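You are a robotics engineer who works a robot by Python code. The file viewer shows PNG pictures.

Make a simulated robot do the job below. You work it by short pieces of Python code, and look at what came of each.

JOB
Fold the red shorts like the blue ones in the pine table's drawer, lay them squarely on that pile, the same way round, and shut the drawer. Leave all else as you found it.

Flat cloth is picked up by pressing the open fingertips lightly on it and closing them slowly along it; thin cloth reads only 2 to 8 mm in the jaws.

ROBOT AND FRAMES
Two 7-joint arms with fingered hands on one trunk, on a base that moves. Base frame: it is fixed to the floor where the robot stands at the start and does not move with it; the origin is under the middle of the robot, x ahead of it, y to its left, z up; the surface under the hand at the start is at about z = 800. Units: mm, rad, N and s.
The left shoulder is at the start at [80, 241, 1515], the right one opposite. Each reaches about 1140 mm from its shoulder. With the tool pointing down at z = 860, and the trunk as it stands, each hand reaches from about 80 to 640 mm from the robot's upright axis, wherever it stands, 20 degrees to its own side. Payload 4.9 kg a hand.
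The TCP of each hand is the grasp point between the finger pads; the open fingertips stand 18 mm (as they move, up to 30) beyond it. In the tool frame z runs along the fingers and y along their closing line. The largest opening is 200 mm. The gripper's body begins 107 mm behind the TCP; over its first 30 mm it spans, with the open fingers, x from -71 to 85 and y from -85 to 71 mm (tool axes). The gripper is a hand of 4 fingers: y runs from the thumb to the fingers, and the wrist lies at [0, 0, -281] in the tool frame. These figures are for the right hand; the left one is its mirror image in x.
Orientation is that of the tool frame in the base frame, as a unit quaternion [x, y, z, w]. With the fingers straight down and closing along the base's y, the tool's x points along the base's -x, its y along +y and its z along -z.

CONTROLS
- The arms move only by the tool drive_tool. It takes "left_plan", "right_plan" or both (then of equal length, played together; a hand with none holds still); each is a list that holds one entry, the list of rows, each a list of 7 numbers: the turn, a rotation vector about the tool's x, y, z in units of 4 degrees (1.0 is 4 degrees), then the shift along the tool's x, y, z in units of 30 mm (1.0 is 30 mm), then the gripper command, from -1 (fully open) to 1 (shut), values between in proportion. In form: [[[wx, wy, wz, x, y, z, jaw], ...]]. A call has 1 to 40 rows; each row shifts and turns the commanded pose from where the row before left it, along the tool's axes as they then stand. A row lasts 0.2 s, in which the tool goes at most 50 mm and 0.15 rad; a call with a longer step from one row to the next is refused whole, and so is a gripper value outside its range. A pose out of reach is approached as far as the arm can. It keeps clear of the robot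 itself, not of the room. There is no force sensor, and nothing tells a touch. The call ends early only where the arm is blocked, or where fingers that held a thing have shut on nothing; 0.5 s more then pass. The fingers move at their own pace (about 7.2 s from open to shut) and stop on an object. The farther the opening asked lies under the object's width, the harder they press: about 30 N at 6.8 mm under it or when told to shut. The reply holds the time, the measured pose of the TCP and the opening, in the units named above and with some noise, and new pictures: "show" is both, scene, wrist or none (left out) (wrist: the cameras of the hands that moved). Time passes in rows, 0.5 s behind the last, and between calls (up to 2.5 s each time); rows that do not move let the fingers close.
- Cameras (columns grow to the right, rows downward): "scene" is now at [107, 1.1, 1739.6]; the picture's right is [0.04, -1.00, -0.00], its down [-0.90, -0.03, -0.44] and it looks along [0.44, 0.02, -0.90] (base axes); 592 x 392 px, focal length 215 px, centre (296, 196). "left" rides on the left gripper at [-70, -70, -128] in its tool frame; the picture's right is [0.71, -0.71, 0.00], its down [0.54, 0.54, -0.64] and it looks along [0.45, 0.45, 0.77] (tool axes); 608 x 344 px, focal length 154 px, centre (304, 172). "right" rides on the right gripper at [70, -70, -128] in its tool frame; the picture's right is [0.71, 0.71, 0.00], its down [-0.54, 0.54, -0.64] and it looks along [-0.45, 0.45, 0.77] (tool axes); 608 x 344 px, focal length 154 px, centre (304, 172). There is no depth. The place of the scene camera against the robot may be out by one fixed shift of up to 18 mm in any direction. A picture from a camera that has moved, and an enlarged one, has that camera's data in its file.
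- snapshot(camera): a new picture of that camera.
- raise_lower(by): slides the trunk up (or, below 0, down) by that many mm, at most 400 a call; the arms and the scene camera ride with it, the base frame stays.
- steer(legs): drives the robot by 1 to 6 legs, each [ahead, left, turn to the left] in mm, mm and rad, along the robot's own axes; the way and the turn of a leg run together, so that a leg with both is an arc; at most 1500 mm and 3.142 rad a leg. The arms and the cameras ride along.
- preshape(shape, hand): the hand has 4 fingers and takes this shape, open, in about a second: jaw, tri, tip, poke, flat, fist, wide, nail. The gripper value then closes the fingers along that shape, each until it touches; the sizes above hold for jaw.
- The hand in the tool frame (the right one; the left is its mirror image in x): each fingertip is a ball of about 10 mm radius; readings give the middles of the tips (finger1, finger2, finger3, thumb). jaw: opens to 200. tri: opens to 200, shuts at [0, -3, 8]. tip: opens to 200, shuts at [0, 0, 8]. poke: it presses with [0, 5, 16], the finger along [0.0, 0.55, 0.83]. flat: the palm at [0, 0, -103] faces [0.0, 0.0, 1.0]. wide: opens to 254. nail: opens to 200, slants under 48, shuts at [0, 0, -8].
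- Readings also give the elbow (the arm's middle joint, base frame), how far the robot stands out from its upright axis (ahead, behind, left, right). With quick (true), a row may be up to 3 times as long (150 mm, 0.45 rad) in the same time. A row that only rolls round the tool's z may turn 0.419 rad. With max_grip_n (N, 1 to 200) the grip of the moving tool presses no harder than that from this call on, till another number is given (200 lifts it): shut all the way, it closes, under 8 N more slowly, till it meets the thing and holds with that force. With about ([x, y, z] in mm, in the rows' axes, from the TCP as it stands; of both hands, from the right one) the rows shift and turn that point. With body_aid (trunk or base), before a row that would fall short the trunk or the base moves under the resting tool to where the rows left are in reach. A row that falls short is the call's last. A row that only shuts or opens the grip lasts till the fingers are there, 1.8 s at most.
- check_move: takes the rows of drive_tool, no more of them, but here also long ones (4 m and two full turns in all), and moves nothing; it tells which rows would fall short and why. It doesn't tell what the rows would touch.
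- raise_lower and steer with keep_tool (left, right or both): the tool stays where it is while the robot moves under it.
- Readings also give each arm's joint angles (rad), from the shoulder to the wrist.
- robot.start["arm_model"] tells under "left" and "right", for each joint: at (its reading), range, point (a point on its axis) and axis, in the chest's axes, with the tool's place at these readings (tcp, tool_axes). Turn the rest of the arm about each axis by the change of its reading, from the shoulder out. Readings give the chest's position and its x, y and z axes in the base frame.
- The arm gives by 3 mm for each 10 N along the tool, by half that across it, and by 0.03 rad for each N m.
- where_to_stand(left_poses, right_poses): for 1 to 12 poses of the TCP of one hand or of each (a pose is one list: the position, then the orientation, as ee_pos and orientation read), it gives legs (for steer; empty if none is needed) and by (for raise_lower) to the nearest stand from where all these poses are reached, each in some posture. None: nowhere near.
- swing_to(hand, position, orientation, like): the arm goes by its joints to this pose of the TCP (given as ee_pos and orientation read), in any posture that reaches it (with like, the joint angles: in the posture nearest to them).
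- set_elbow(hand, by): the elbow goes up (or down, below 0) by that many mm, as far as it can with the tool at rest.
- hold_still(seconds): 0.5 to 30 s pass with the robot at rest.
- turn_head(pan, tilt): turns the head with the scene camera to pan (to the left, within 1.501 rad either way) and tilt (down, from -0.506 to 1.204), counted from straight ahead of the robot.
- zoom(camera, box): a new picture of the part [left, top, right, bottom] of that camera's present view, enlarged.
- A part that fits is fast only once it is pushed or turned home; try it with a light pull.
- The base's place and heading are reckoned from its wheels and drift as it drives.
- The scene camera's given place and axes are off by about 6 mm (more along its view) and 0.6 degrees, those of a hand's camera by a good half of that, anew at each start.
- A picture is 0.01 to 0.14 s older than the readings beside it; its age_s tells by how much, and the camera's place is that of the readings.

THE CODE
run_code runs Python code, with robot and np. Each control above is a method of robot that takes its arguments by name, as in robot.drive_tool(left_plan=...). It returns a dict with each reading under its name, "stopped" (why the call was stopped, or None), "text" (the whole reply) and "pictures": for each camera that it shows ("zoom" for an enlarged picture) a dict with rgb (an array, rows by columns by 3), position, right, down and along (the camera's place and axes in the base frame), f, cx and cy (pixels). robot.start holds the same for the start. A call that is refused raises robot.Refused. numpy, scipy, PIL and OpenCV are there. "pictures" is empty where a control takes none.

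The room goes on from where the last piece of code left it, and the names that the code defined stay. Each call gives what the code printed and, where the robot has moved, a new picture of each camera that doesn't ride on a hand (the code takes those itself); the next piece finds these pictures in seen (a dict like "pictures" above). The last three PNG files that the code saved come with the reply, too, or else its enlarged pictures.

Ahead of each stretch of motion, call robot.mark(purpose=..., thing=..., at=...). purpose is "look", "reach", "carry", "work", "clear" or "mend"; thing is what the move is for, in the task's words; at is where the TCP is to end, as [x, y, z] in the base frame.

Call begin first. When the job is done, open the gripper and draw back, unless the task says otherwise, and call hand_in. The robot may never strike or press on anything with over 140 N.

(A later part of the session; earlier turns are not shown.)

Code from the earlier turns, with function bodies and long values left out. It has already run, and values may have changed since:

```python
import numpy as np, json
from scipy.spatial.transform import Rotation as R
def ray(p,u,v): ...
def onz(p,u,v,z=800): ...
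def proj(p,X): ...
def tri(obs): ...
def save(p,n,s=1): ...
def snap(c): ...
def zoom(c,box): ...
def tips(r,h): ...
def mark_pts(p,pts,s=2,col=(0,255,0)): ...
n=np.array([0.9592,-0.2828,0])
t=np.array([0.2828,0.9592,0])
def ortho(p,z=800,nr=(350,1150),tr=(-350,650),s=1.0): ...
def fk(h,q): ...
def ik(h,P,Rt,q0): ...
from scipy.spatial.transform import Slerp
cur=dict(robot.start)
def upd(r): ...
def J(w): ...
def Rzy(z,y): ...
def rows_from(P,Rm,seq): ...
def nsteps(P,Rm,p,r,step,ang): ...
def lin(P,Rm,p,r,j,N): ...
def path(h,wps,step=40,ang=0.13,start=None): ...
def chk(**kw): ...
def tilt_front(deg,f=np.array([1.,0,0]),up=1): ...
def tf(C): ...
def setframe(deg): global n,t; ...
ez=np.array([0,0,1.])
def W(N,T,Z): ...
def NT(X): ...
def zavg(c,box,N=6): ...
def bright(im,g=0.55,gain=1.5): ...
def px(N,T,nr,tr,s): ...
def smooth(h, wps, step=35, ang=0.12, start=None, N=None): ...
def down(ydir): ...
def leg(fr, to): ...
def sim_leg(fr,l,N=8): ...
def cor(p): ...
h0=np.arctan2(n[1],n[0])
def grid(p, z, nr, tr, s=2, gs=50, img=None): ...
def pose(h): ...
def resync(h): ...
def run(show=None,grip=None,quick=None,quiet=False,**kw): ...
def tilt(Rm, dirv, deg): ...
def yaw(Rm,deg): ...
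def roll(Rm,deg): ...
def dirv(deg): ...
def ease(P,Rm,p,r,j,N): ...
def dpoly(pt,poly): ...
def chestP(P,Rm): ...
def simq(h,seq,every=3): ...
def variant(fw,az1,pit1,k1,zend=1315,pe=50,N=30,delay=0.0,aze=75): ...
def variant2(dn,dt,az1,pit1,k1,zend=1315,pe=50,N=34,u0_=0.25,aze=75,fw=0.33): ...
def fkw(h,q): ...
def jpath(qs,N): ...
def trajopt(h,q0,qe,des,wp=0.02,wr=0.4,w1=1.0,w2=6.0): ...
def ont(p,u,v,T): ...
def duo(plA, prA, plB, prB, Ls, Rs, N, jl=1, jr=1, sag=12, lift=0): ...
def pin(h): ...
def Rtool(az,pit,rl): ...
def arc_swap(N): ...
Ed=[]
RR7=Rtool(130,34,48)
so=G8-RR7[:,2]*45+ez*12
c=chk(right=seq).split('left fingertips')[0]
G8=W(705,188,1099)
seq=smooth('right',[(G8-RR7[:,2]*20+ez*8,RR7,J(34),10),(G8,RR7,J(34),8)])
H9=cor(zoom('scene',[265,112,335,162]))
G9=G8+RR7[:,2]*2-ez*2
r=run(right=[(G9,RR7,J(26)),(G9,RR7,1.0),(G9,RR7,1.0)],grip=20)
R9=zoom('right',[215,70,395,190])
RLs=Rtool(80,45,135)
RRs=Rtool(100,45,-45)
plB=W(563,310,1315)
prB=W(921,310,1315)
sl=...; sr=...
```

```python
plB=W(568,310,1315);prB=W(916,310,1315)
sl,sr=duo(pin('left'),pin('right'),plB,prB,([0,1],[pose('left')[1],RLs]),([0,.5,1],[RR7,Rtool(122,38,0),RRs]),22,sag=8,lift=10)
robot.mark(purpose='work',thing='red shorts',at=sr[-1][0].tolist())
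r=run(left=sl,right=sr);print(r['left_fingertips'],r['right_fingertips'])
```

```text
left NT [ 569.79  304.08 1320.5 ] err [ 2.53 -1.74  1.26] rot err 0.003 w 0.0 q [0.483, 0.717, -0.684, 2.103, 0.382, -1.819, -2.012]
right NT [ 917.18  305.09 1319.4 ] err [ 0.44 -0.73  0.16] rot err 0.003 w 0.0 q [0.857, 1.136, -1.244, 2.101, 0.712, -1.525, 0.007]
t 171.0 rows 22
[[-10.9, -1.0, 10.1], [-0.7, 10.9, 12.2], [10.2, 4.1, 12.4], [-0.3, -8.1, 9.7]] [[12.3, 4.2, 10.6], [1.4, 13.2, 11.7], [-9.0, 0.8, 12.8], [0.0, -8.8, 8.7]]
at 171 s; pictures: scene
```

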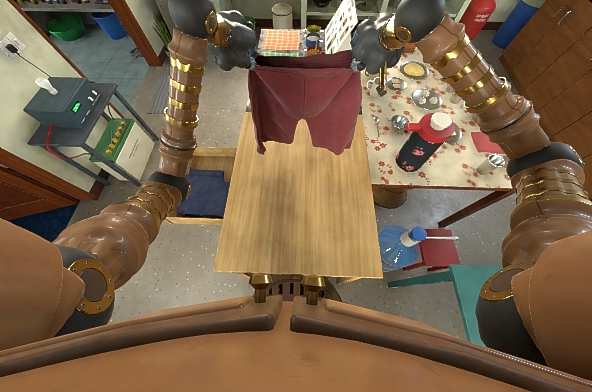

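```python
H8=cor(zoom('scene',[205,40,405,180]));save(bright(H8['rgb'],.7,1.5),'a.png',2)
save(bright(snap('left')['rgb'],.7,1.5),'b.png',2);save(bright(snap('right')['rgb'],.7,1.5),'c.png',2)
```

```text
at 175 s; pictures: a.png, b.png, c.png
```

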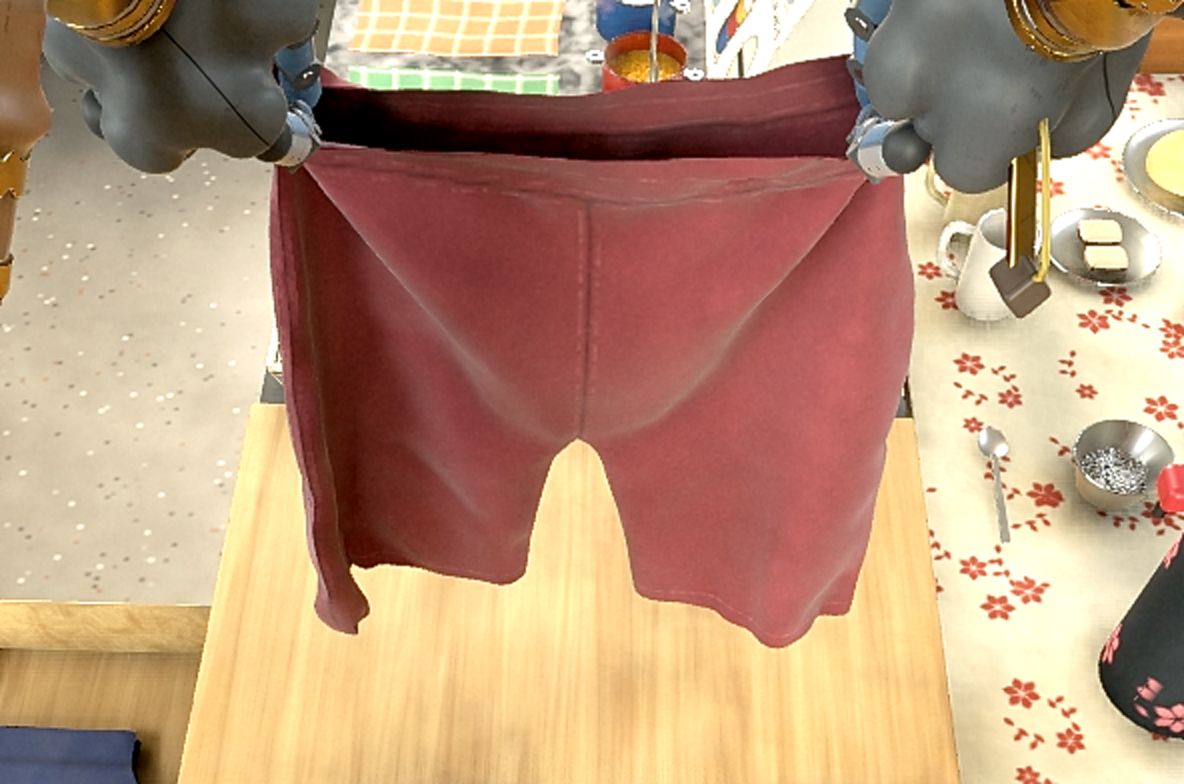

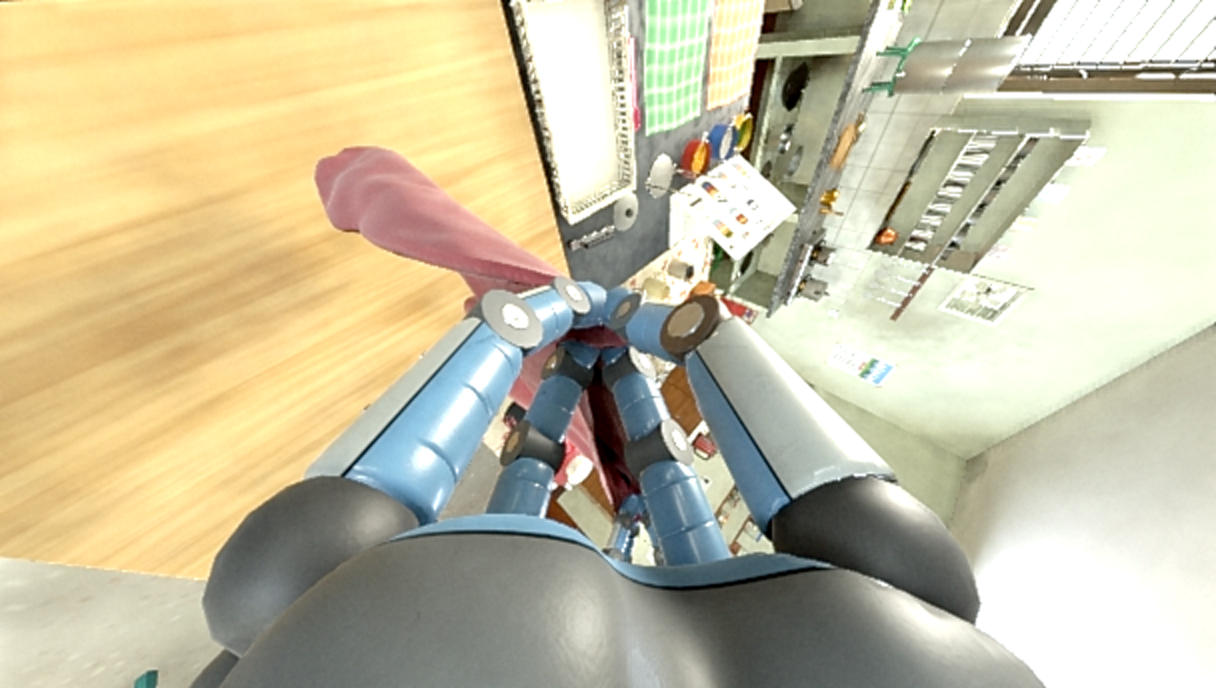

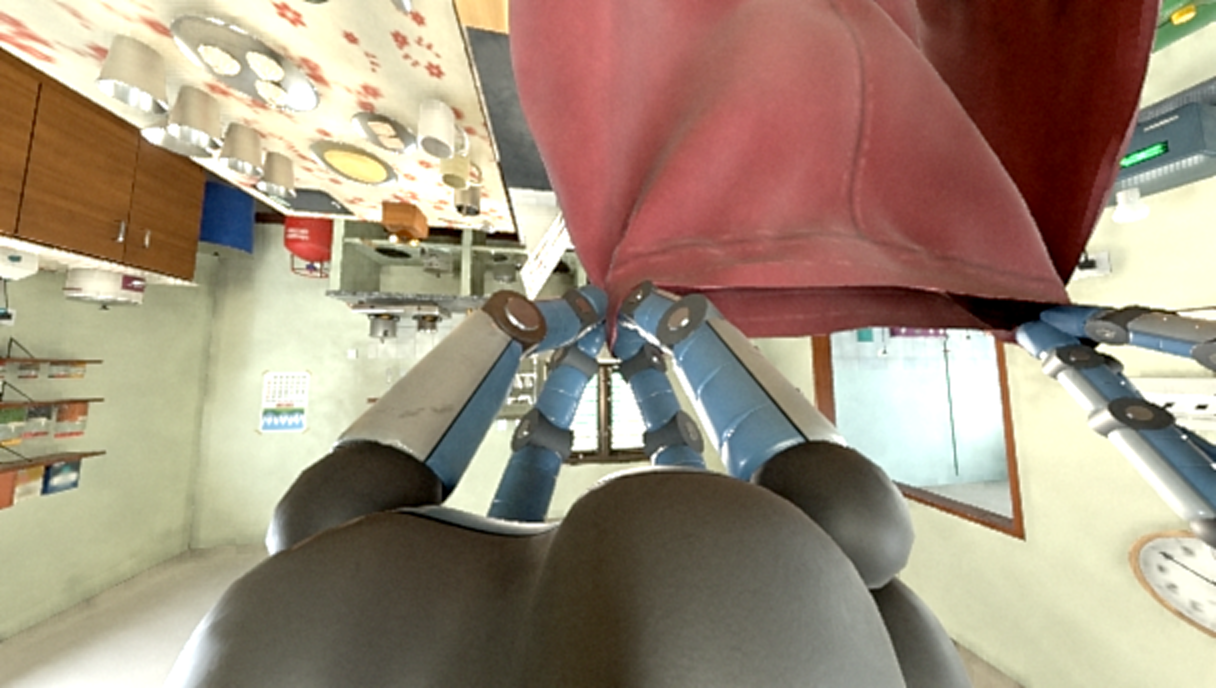

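```python
RLf=Rtool(65,60,125);RRf=Rtool(115,60,-35)
def lay(N,tend=-200,zend=836):
    from scipy.interpolate import PchipInterpolator
    key=[0,.12,.4,.7,.88,1];TT=[310,290,165,-5,-130,tend];ZZ=[1315,1262,1085,925,855,zend]
    f=PchipInterpolator(key,np.c_[TT,ZZ]);SL=Slerp([0,1],R.from_matrix(np.array([RLs,RLf])));SR=Slerp([0,1],R.from_matrix(np.array([RRs,RRf])))
    sl=[];sr=[]
    for k in range(1,N+1):
        u=k/N;s=min(1,0.6*u+0.4*u*u*(3-2*u));T,Z=f(s);A=SL(s).as_matrix();B=SR(s).as_matrix();hw=174+3*s
        sl.append((W(742-hw,T,Z)-A[:,2]*6,A,1));sr.append((W(742+hw,T,Z)-B[:,2]*6,B,1))
    return sl,sr
sl,sr=lay(30)
wl=[(sl[-1][0]-RLf[:,2]*70,RLf,J(40))];wr=[(sr[-1][0]-RRf[:,2]*70,RRf,J(40))]
print(chk(left=sl+wl,right=sr+wr).split('left fingertips')[0]);simq('left',sl,6);simq('right',sr,6)
print(np.abs(np.array(rows_from(*pose('left'),sl))).max(0))
```

```text
every row is in reach

0 [ 0.49  0.7  -0.69  2.09  0.38 -1.8  -2.02] 0.0
6 [ 0.58  0.5  -0.77  2.16  0.31 -1.75 -2.11] 0.0
12 [ 0.75 -0.03 -0.8   2.28  0.12 -1.6  -2.48] 0.0
18 [ 0.7  -0.51 -0.5   2.31  0.11 -1.35 -2.9 ] 0.0
24 [ 0.39 -0.79 -0.16  2.29  0.26 -1.07 -2.98] 0.0
29 [ 0.26 -0.93 -0.06  2.28  0.32 -0.95 -2.98] 0.0
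0 [ 0.86  1.12 -1.26  2.09  0.71 -1.51 -0.  ] 0.0
6 [ 0.97  1.   -1.41  2.16  0.63 -1.46 -0.02] 0.0
12 [ 1.3   0.83 -1.84  2.28  0.41 -1.34 -0.04] 0.0
18 [ 1.62  0.87 -2.37  2.31  0.16 -1.12  0.05] 0.0
24 [ 1.56  0.99 -2.55  2.28  0.22 -1.07  0.17] 65.5
29 [ 1.58  0.99 -2.55  2.29  0.39 -1.13  0.07] 115.1
[0.17 0.06 0.02 0.66 0.83 0.24 1.  ]
at 175 s; pictures: scene
```

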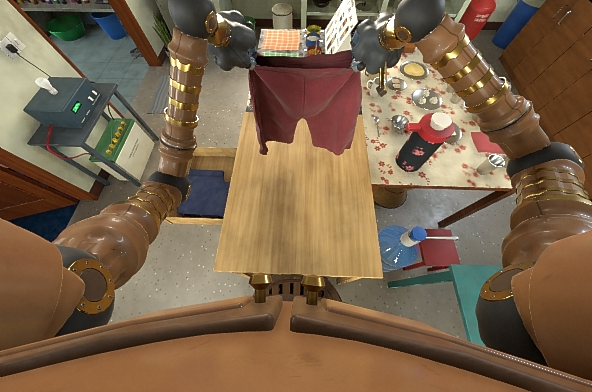

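```python
sl,sr=lay(30,-190)
robot.mark(purpose='work',thing='red shorts (lay them flat)',at=sr[-1][0].tolist())
r=run(left=sl,right=sr);print(r['left_elbow'],r['right_elbow'])
H8=cor(zoom('scene',[185,125,425,285]));save(H8,'a.png',2)
```

```text
left NT [ 565.1  -196.36  843.3 ] err [ 1.37 -3.64  2.1 ] rot err 0.010 w 0.0 q [-0.284, -0.902, 0.03, 2.279, 0.133, -0.855, -2.402]
right NT [ 919.85 -195.82  840.6 ] err [-0.42 -3.1  -0.6 ] rot err 0.009 w 0.0 q [0.091, -0.897, -0.019, 2.272, 0.295, -0.923, -1.251]
t 186.4 rows 30
[179.1, -796.0, 1205.0] [696.0, -966.0, 1204.0]
at 186 s; pictures: scene, a.png
```

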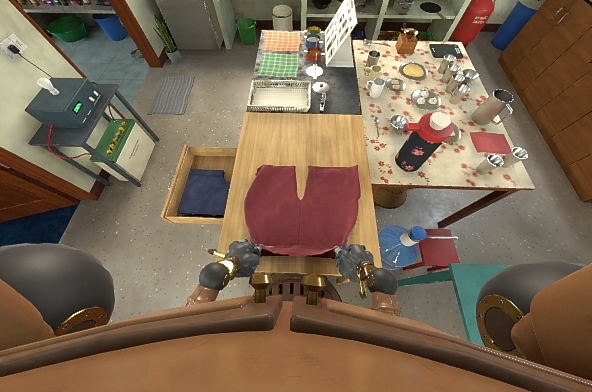

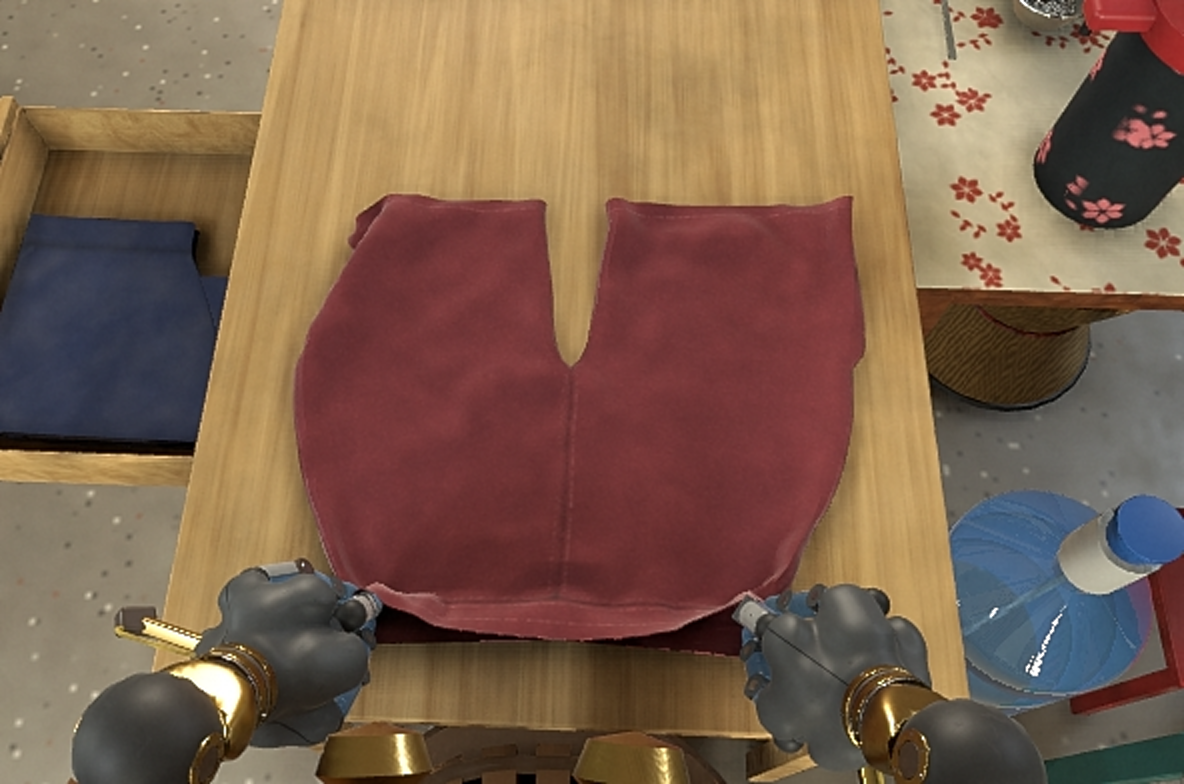

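```python
H8=cor(zavg('scene',[215,150,395,270],3))
save(grid(H8,805,(390,1100),(-280,340),1.6),'a.png')
Hc_=cor(zavg('scene',[235,155,295,205],3));save(bright(Hc_['rgb'],.7,1.5),'b.png',2)
save(bright(snap('right')['rgb'],.7,1.5),'c.png',2)
```

```text
at 186 s; pictures: a.png, b.png, c.png
```

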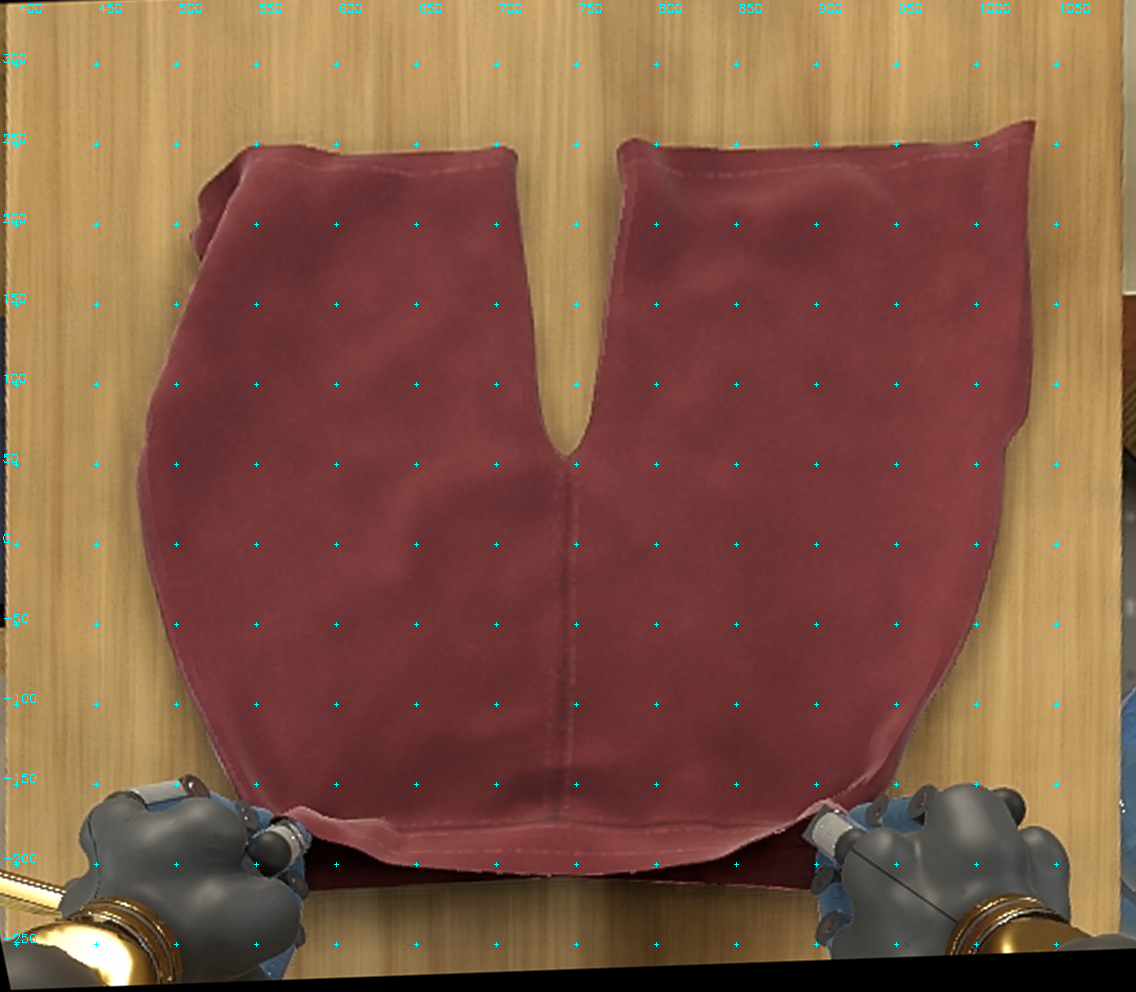

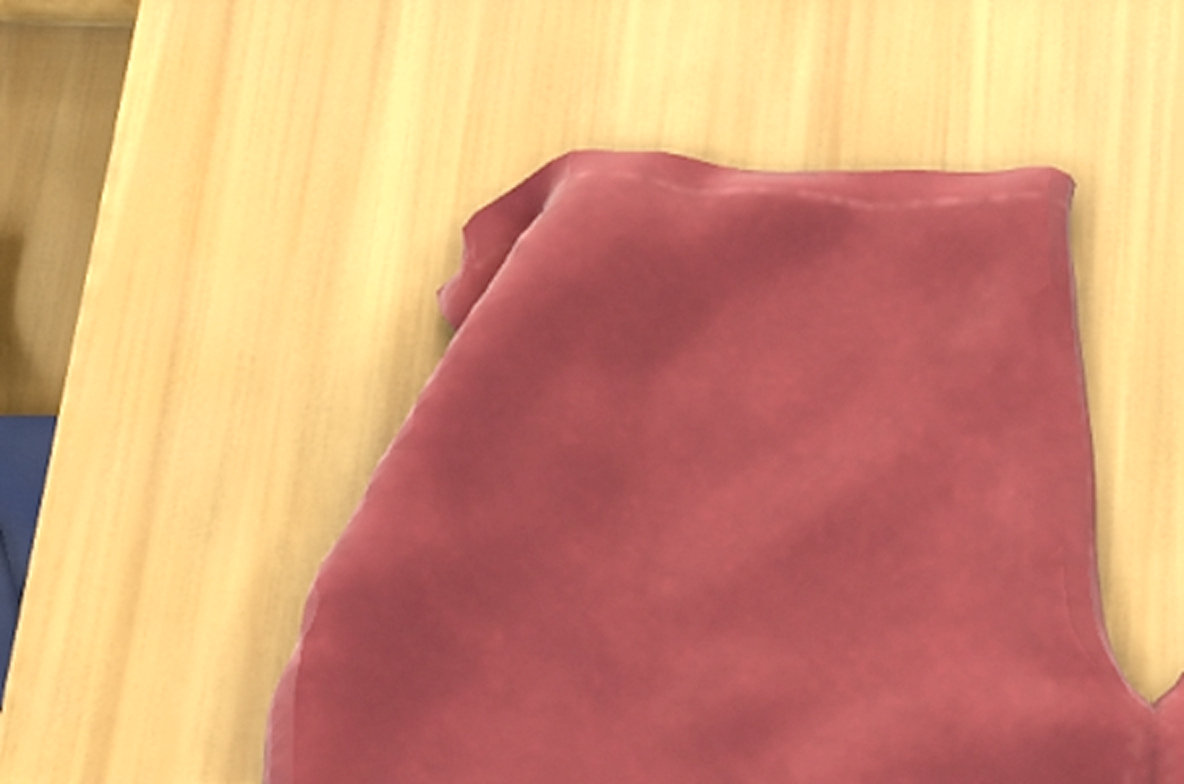

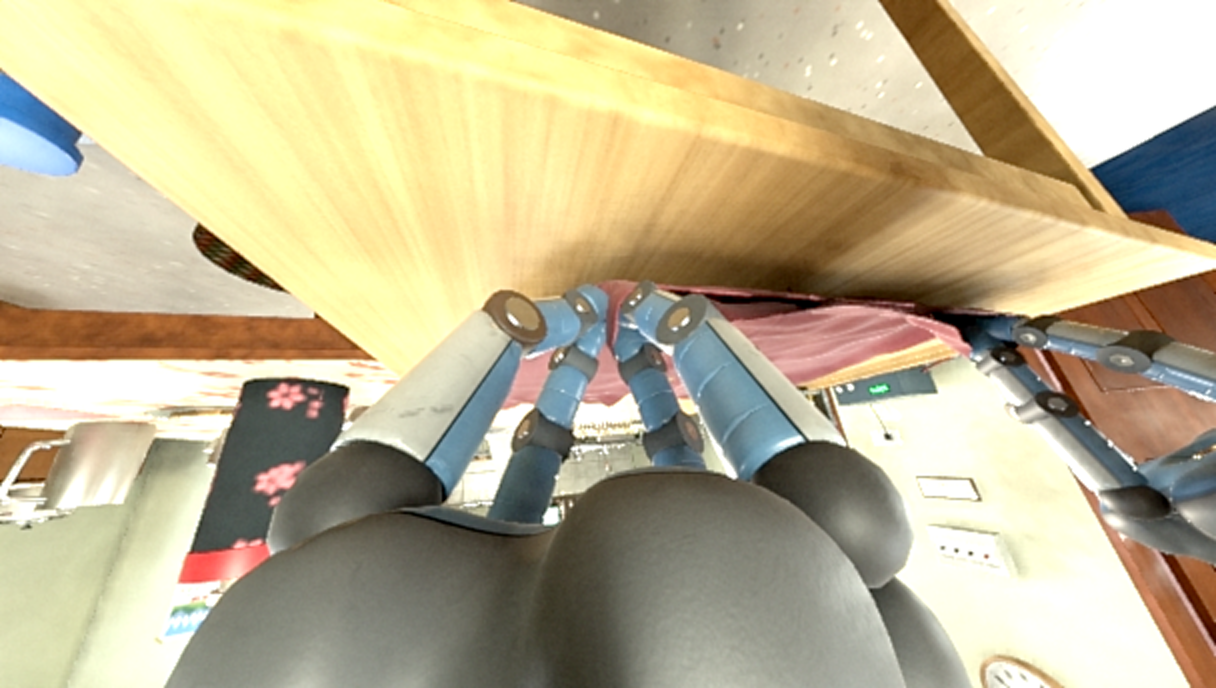

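```python
PL,RLm=pose('left');PR,RRm=pose('right')
RLv=Rtool(65,89.9,125);RRv=Rtool(115,89.9,-35)
def vert(Rm): return Rzy([0,0,-1],Rm[:,1])
RLv=vert(RLv);RRv=vert(RRv)
print(np.degrees(np.arctan2(RLv[:,1]@t,RLv[:,1]@n)),np.degrees(np.arctan2(RRv[:,1]@t,RRv[:,1]@n)))
def rel(P,Rm,Rv,sg):
    return [(P,Rm,J(36))]+smooth(None,[(P+W(-sg*-0,-22,12)+n*sg*4,Rm,J(36),9),(P+W(sg*12,-48,48),Rm,J(44),16),(P+W(sg*15,-25,160),Rv,J(44),28)],start=(P,Rm),N=11)
sl=rel(PL,RLm,RLv,-1);sr=rel(PR,RRm,RRv,1)
c=chk(left=sl,right=sr).split('left fingertips')[0];print(c)
robot.mark(purpose='clear',thing='red shorts',at=sr[-1][0].tolist())
if c.startswith('every'): r=run(left=sl,right=sr)
H8=cor(zavg('scene',[215,150,395,280],2))
save(grid(H8,805,(390,1100),(-280,340),1.6),'a.png')
```

```text
-59.9999589981644 150.00004100185694
left hand would fall short: row 10, 11, 12 (row 10: joint 4 at its end (1 is at the shoulder); short by 17.0 mm and 0.07 rad; the last pose is in reach with the trunk moved by 50.0 mm; with body_aid the robot looks for a place from which the rows are in reach)
right hand would fall short: row 10, 11, 12 (row 10: joint 4 at its end (1 is at the shoulder); short by 15.0 mm and 0.07 rad; the last pose is in reach with the trunk moved by 50.0 mm; with body_aid the robot looks for a place from which the rows are in reach)
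at 186 s; pictures: scene, a.png
```

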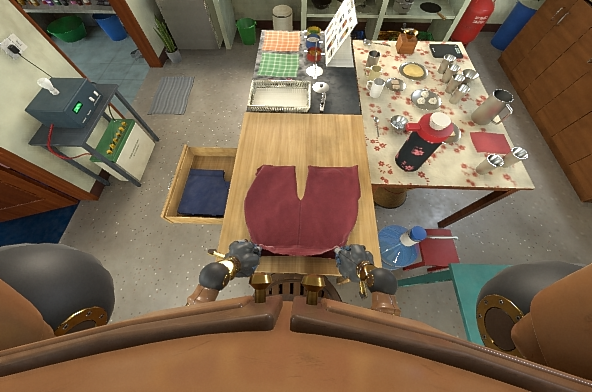

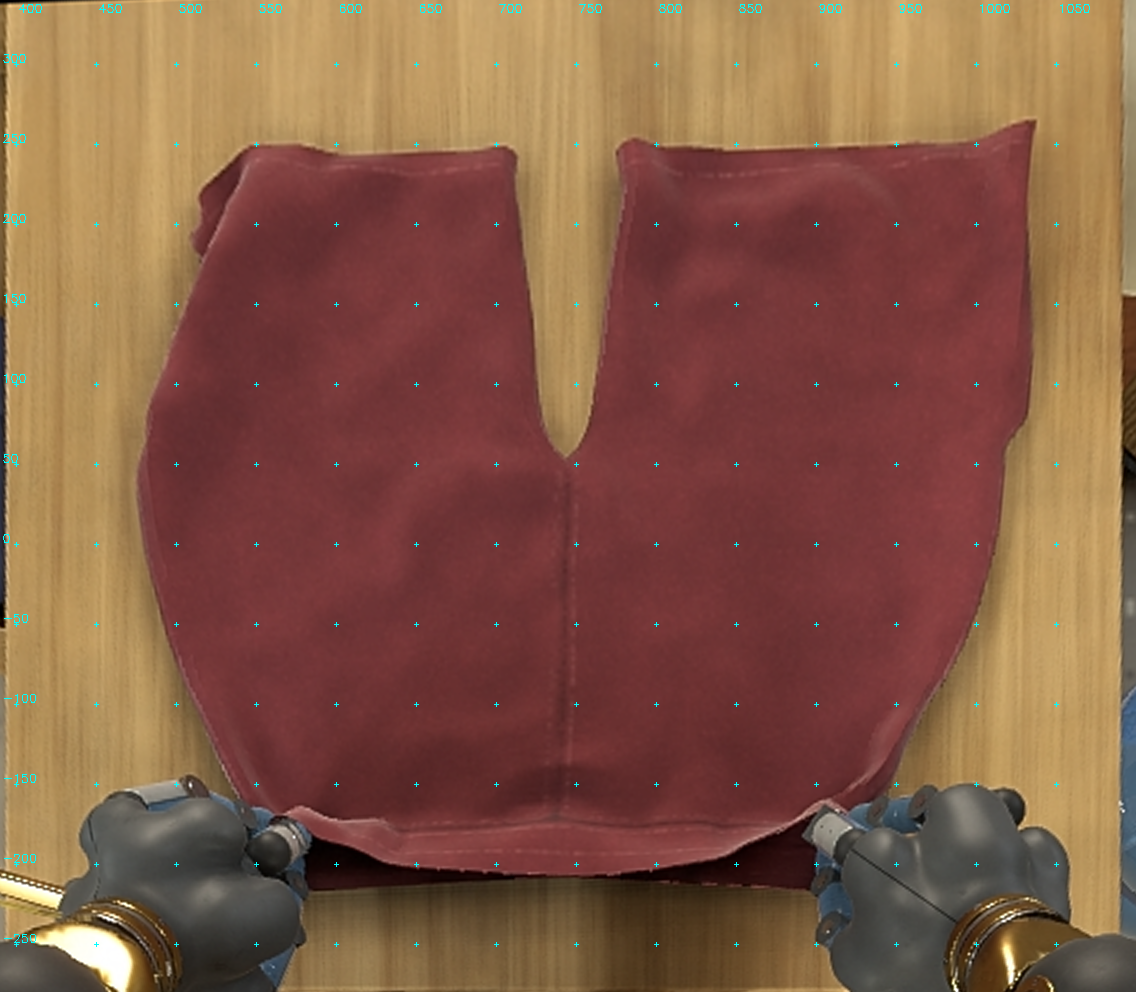

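```python
def rel(P,Rm,Rv,sg):
    return [(P,Rm,J(36))]+smooth(None,[(P+W(sg*4,-22,12),Rm,J(36),9),(P+W(sg*14,-42,38),Rm,J(44),16),(P+W(sg*55,-12,62),Rv,J(44),20)],start=(P,Rm),N=11)
sl=rel(PL,RLm,RLv,-1);sr=rel(PR,RRm,RRv,1)
c=chk(left=sl,right=sr).split('left fingertips')[0];print(c)
robot.mark(purpose='clear',thing='red shorts',at=sr[-1][0].tolist())
if c.startswith('every'): r=run(left=sl,right=sr)
H8=cor(zavg('scene',[215,150,395,280],2))
save(grid(H8,805,(390,1100),(-280,340),1.6),'a.png')
save(bright(snap('left')['rgb'],.7,1.5),'b.png',2);save(bright(snap('right')['rgb'],.7,1.5),'c.png',2)
```

```text
every row is in reach

left NT [ 509.42 -205.44  903.8 ] err [ 0.69 -0.72  0.6 ] rot err 0.004 w 44.6 q [-0.326, -0.611, 0.143, 2.421, 0.082, -1.815, -2.386]
right NT [ 974.71 -203.93  902.5 ] err [-0.55  0.79 -0.7 ] rot err 0.008 w 44.5 q [0.106, -0.602, -0.073, 2.417, -0.047, -1.812, -1.103]
t 190.7 rows 12
at 191 s; pictures: scene, a.png, b.png, c.png
```

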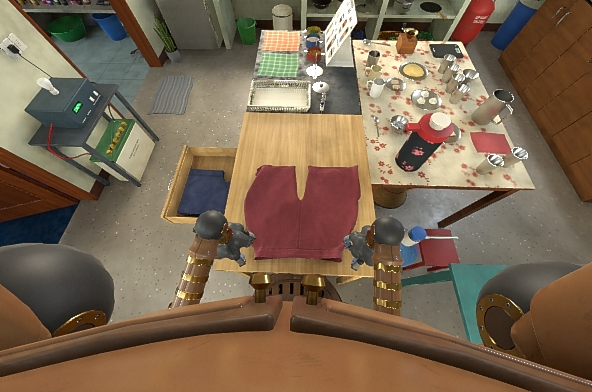

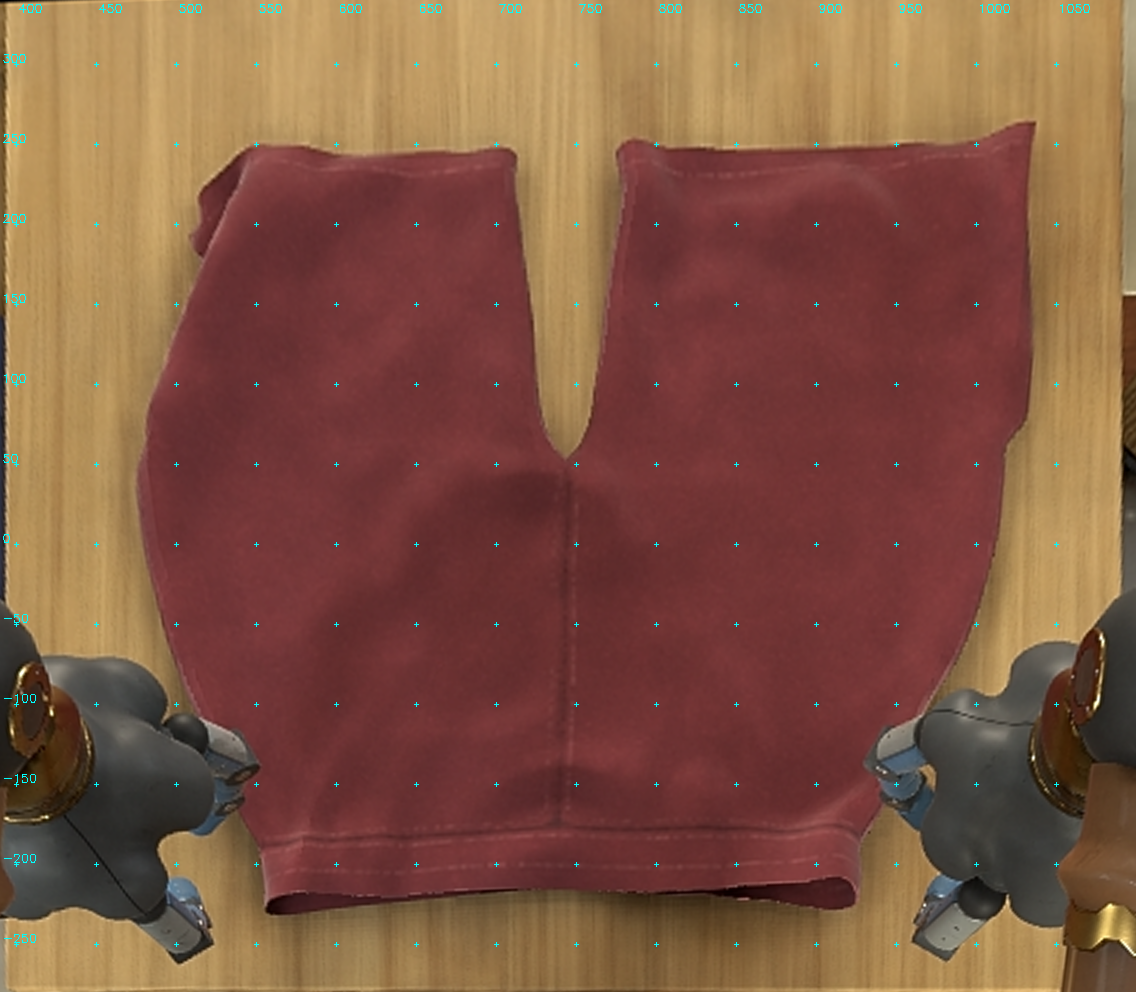

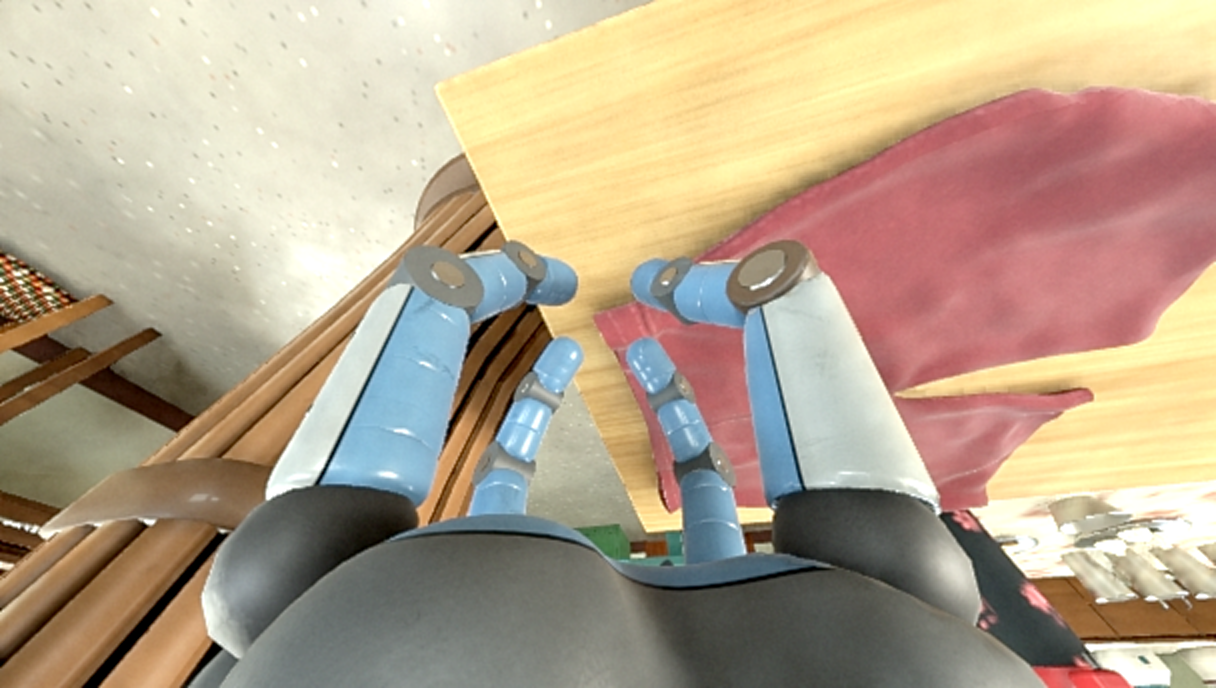

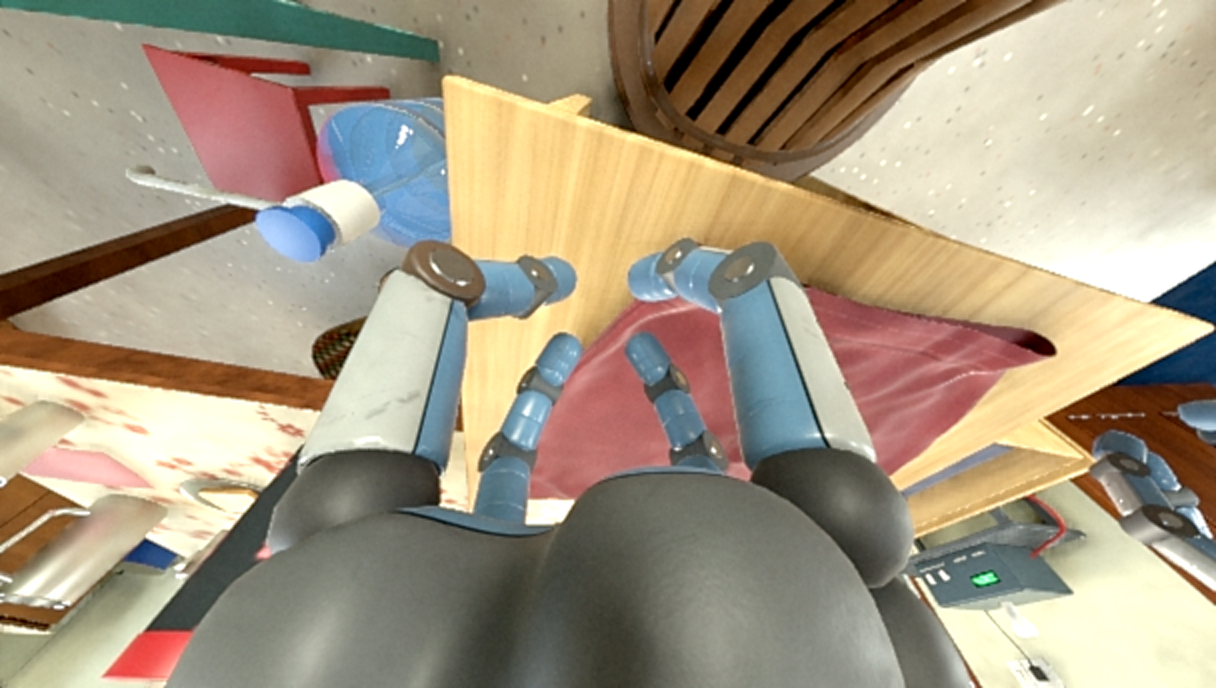

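```python
def rot_t(Rm,deg): return R.from_rotvec(t*np.radians(deg)).as_matrix()@Rm
def foldarc(A,B,Ra,Rb,hgt,N,j=1):
    out=[];rv=R.from_matrix(Ra.T@Rb).as_rotvec()
    for k in range(1,N+1):
        u=k/N;s=min(1,0.5*u+0.5*u*u*(3-2*u));a=np.pi*s
        w=0.75*(1-np.cos(a))/2+0.25*s
        Rm=Ra@R.from_rotvec(rv*s).as_matrix()
        out.append((A+(B-A)*w+ez*hgt*np.sin(a)-Rm[:,2]*8,Rm,j))
    return out
def virt(seq,deg,dpos=np.zeros(3)):
    c=np.array([*cur['robot x, y, heading'][:2],0]);Q=R.from_rotvec(-ez*np.radians(deg)).as_matrix()
    return [(Q@(p-dpos-c)+c,Q@r_,j) for p,r_,j in seq]
for deg in (15,20,25,30):
    RLg=yaw(RLv,15);RRg=yaw(RRv,30)
    fl=foldarc(W(570,-208,810),W(912,-206,828),RLg,rot_t(RLg,20),135,22)
    fr=foldarc(W(470,238,815),W(1018,240,828),RRg,rot_t(RRg,40),220,22)
    al=[(W(570,-208,880),RLg,1)]*4+[(W(570,-208,818),RLg,1)]*3
    ar=[(W(850,-20,905),RRg,1),(W(700,120,905),RRg,1),(W(560,190,890),RRg,1),(W(520,205,880),RRg,1),(W(520,205,818),RRg,1),(W(490,222,825),RRg,1),(W(470,238,823),RRg,1)]
    print(deg,chk(left=virt(al+fl,deg),right=virt(ar+fr,deg)).split('left fingertips')[0])
```

```text
15 left hand would fall short: row 15, 16, 17, 18, 19, 20, 21, 22, 23, 24, 25, 26, 27, 28, 29 (row 15: the arm would meet the robot's body; short by 13.0 mm and 0.017 rad; the last pose is in reach with the trunk moved by 150.0 mm; with body_aid the robot looks for a place from which the rows are in reach)

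20 left hand would fall short: row 15, 16, 17, 18, 19, 20, 21, 22, 23, 24, 25, 26, 27, 28, 29 (row 15: the arm would meet the robot's body; short by 15.0 mm and 0.017 rad; the last pose is in reach with the trunk moved by 150.0 mm; with body_aid the robot looks for a place from which the rows are in reach)

25 left hand would fall short: row 15, 16, 17, 18, 19, 20, 21, 22, 23, 24, 25, 26, 27, 28, 29 (row 15: the arm would meet the robot's body; short by 16.0 mm and 0.017 rad; the last pose is in reach with the trunk moved by 150.0 mm; with body_aid the robot looks for a place from which the rows are in reach)

30 left hand would fall short: row 15, 16, 17, 18, 19, 20, 21, 22, 23, 24, 25, 26, 27, 28, 29 (row 15: the arm would meet the robot's body; short by 16.0 mm and 0.017 rad; the last pose is in reach with the trunk moved by 100.0 mm; with body_aid the robot looks for a place from which the rows are in reach)
at 191 s; pictures: scene
```

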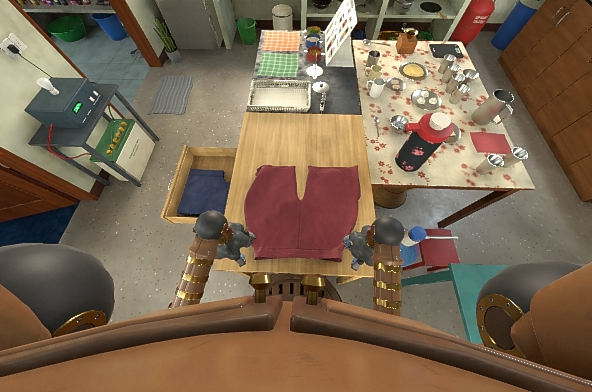

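```python
import re
def short(txt):
    txt=txt.split('left fingertips')[0].split('right fingertips')[0]
    if txt.startswith('every'): return 'OK'
    return ' | '.join(m[:6]+re.search(r'\(row (\d+: [^;]*)',m).group(1) for m in txt.strip().splitlines() if '(row' in m) or txt[:120]
for deg,dn,dt,dz in [(25,0,-70,0),(35,0,-70,0),(35,60,-60,0),(35,80,-30,0),(45,80,-40,0),(25,60,-40,0),(35,0,-100,0),(35,-60,-80,0),(45,0,-100,0),(20,0,-60,-60)]:
  out=[]
  for tl in (20,0,-15):
    RLg=yaw(RLv,15);RRg=yaw(RRv,30)
    fl=foldarc(W(570,-208,810),W(912,-206,828),RLg,rot_t(RLg,tl),125,22)
    fr=foldarc(W(470,238,815),W(1018,240,828),RRg,rot_t(RRg,40),210,22)
    al=[(W(570,-208,880),RLg,1)]*4+[(W(570,-208,818),RLg,1)]*3
    ar=[(W(850,-20,905),RRg,1),(W(700,120,905),RRg,1),(W(560,190,890),RRg,1),(W(520,205,880),RRg,1),(W(520,205,818),RRg,1),(W(490,222,825),RRg,1),(W(470,238,823),RRg,1)]
    d=W(dn,dt,dz)
    out.append(short(chk(left=virt(al+fl,deg,d),right=virt(ar+fr,deg,d))))
  print((deg,dn,dt,dz),out)
```

```text
(25, 0, -70, 0) ["left h16: the arm would meet the robot's body", "left h16: the arm would meet the robot's body", 'OK']
(35, 0, -70, 0) ['left h14: joint 6 at its end (1 is at the shoulder)', 'OK', 'OK']
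(35, 60, -60, 0) ['left h15: joint 6 at its end (1 is at the shoulder)', "left h17: the arm would meet the robot's body", 'left h16: joint 6 at its end (1 is at the shoulder)']
(35, 80, -30, 0) ["left h16: the arm would meet the robot's body", "left h16: the arm would meet the robot's body", 'left h18: joint 1, 6 at its end (1 is at the shoulder)']
(45, 80, -40, 0) ['left h15: joint 6 at its end (1 is at the shoulder)', 'left h16: joint 6 at its end (1 is at the shoulder)', 'left h16: joint 6 at its end (1 is at the shoulder)']
(25, 60, -40, 0) ["left h16: the arm would meet the robot's body | right 7: the arm is stretched", "left h16: the arm would meet the robot's body | right 7: the arm is stretched", 'right 7: the arm is stretched']
(35, 0, -100, 0) ['left h16: joint 1, 6 at its end (1 is at the shoulder)', 'OK', 'OK']
(35, -60, -80, 0) ['left h13: the arm would meet the other arm', 'left h15: the arm would meet the other arm | right 15: the arm would meet the other arm', 'left h15: the arm would meet the other arm']
(45, 0, -100, 0) ['left h14: the arm would meet the other arm', 'left h15: the arm would meet the other arm', 'left h16: the arm would meet the other arm']
(20, 0, -60, -60) ['left h12: joint 1, 6 at its end (1 is at the shoulder) | right 2: joint 1, 6 at its end (1 is at the shoulder)', 'left h13: joint 1, 6 at its end (1 is at the shoulder) | right 2: joint 1, 6 at its end (1 is at the shoulder)', 'left h13: joint 1, 6 at its end (1 is at the shoulder) | right 2: joint 1, 6 at its end (1 is at the shoulder)']
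at 191 s; pictures: scene
```

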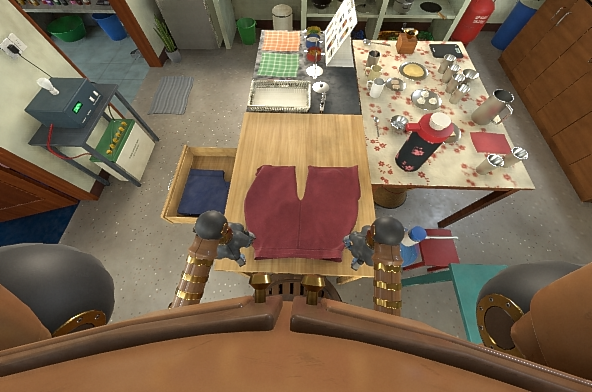

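```python
l=leg(cur['robot x, y, heading'],[*W(741,-560,0)[:2],h0+np.pi/2+np.radians(35)]);print(l)
robot.mark(purpose='reach',thing='red shorts (left corners)',at=W(520,205,820).tolist())
r=upd(robot.steer(legs=[l],keep_tool='left'));print(r['stopped'],r['text'].splitlines()[-1],NT(np.array([*cur['robot x, y, heading'][:2],0])),np.degrees(cur['robot x, y, heading'][2]-h0))
resync('left');resync('right')
print(NT(pose('right')[0]),NT(pose('left')[0]),cur['left_joint angles'],cur['right_joint angles'])
H8=cor(zavg('scene',[270,110,530,290],2))
save(grid(H8,805,(370,1120),(-300,340),1.5),'a.png')
```

```text
[-81.5404828132471, 25.662489074712255, 0.6119555921538757]
None head pan, tilt: [0.037, 1.115] [ 736.01 -555.28    0.  ] 124.6587697050817
[ 776.07 -196.17  902.  ] [ 511.24 -198.4   902.9 ] [-0.606, -0.023, -0.044, 1.981, -0.005, -1.958, -2.576] [0.106, -0.604, -0.073, 2.417, -0.047, -1.81, -1.103]
at 196 s; pictures: scene, a.png
```

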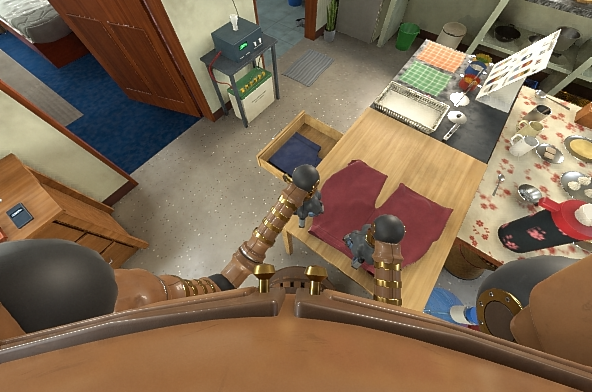

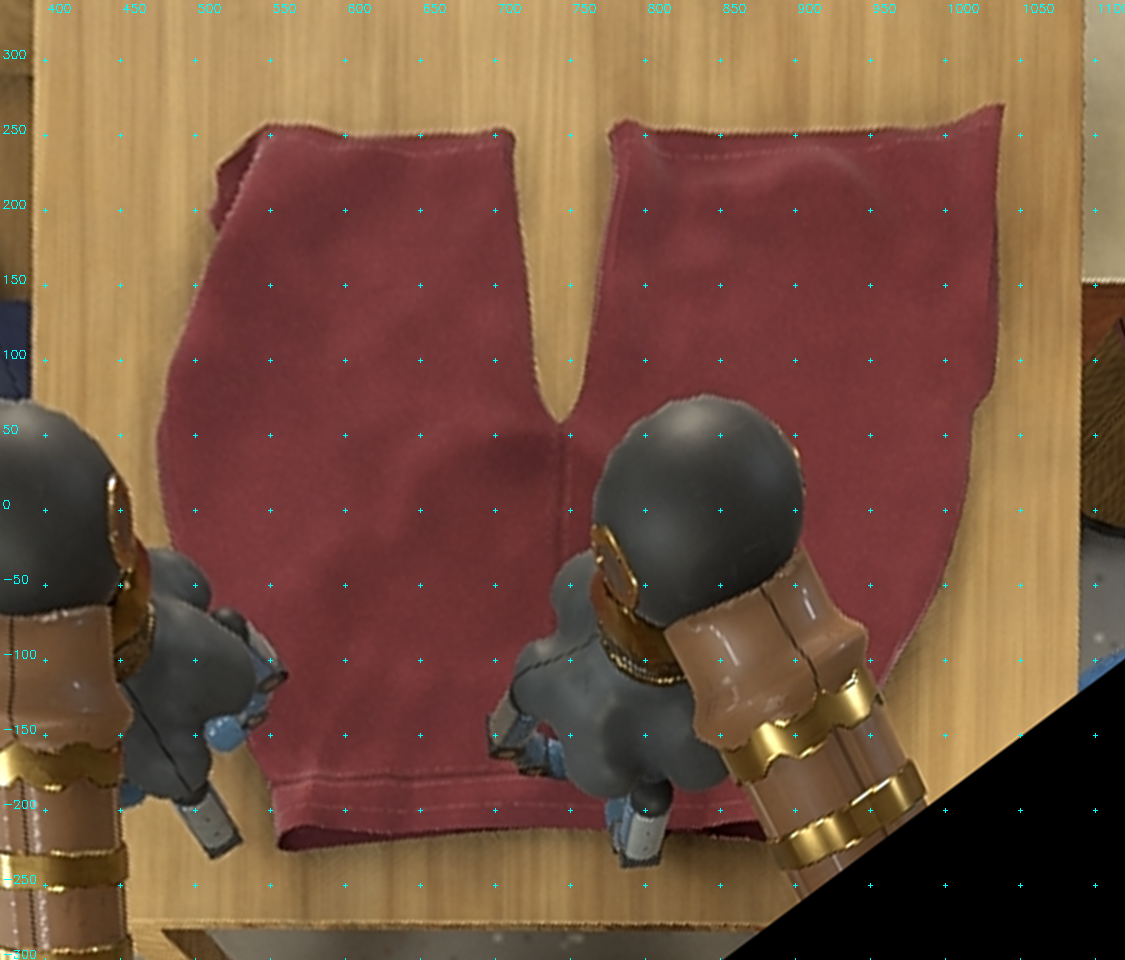

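```python
RRg=down(dirv(100));RLg=down(dirv(-45))
sr=smooth('right',[(W(700,0,905),yaw(vert(pose('right')[1]),-40),J(44),34),(W(512,203,885),RRg,J(44),28)],N=18)
sl=smooth('left',[(W(568,-205,880),RLg,J(44))],N=18)
fl=foldarc(W(570,-208,810),W(912,-206,828),RLg,RLg,125,18)
fr=foldarc(W(470,238,815),W(1018,240,828),RRg,rot_t(RRg,35),210,18)
c=chk(left=sl+[(W(568,-205,818),RLg,1)]*2+fl,right=sr+[(W(512,203,818),RRg,1),(W(470,238,823),RRg,1)]+fr);print(short(c))
robot.mark(purpose='reach',thing='red shorts (left hem and waist corners)',at=W(512,203,818).tolist())
if short(chk(left=sl,right=sr))=='OK': r=run(left=sl,right=sr)
R9=zavg('right',[205,70,405,200],2);save(bright(R9['rgb'],.7,1.5),'a.png',2)
L9=zavg('left',[205,70,405,200],2);save(bright(L9['rgb'],.7,1.5),'b.png',2)
```

```text
OK
left NT [ 568.52 -206.5   880.1 ] err [ 0.52 -1.5   0.1 ] rot err 0.002 w 44.6 q [-0.661, -0.045, -0.122, 1.95, -0.009, -1.901, -2.182]
right NT [512.81 201.12 886.3 ] err [ 0.81 -1.88  1.3 ] rot err 0.003 w 44.5 q [0.066, 0.51, -0.094, 1.225, 0.045, -1.73, 0.454]
t 201.1 rows 18
at 201 s; pictures: scene, a.png, b.png
```

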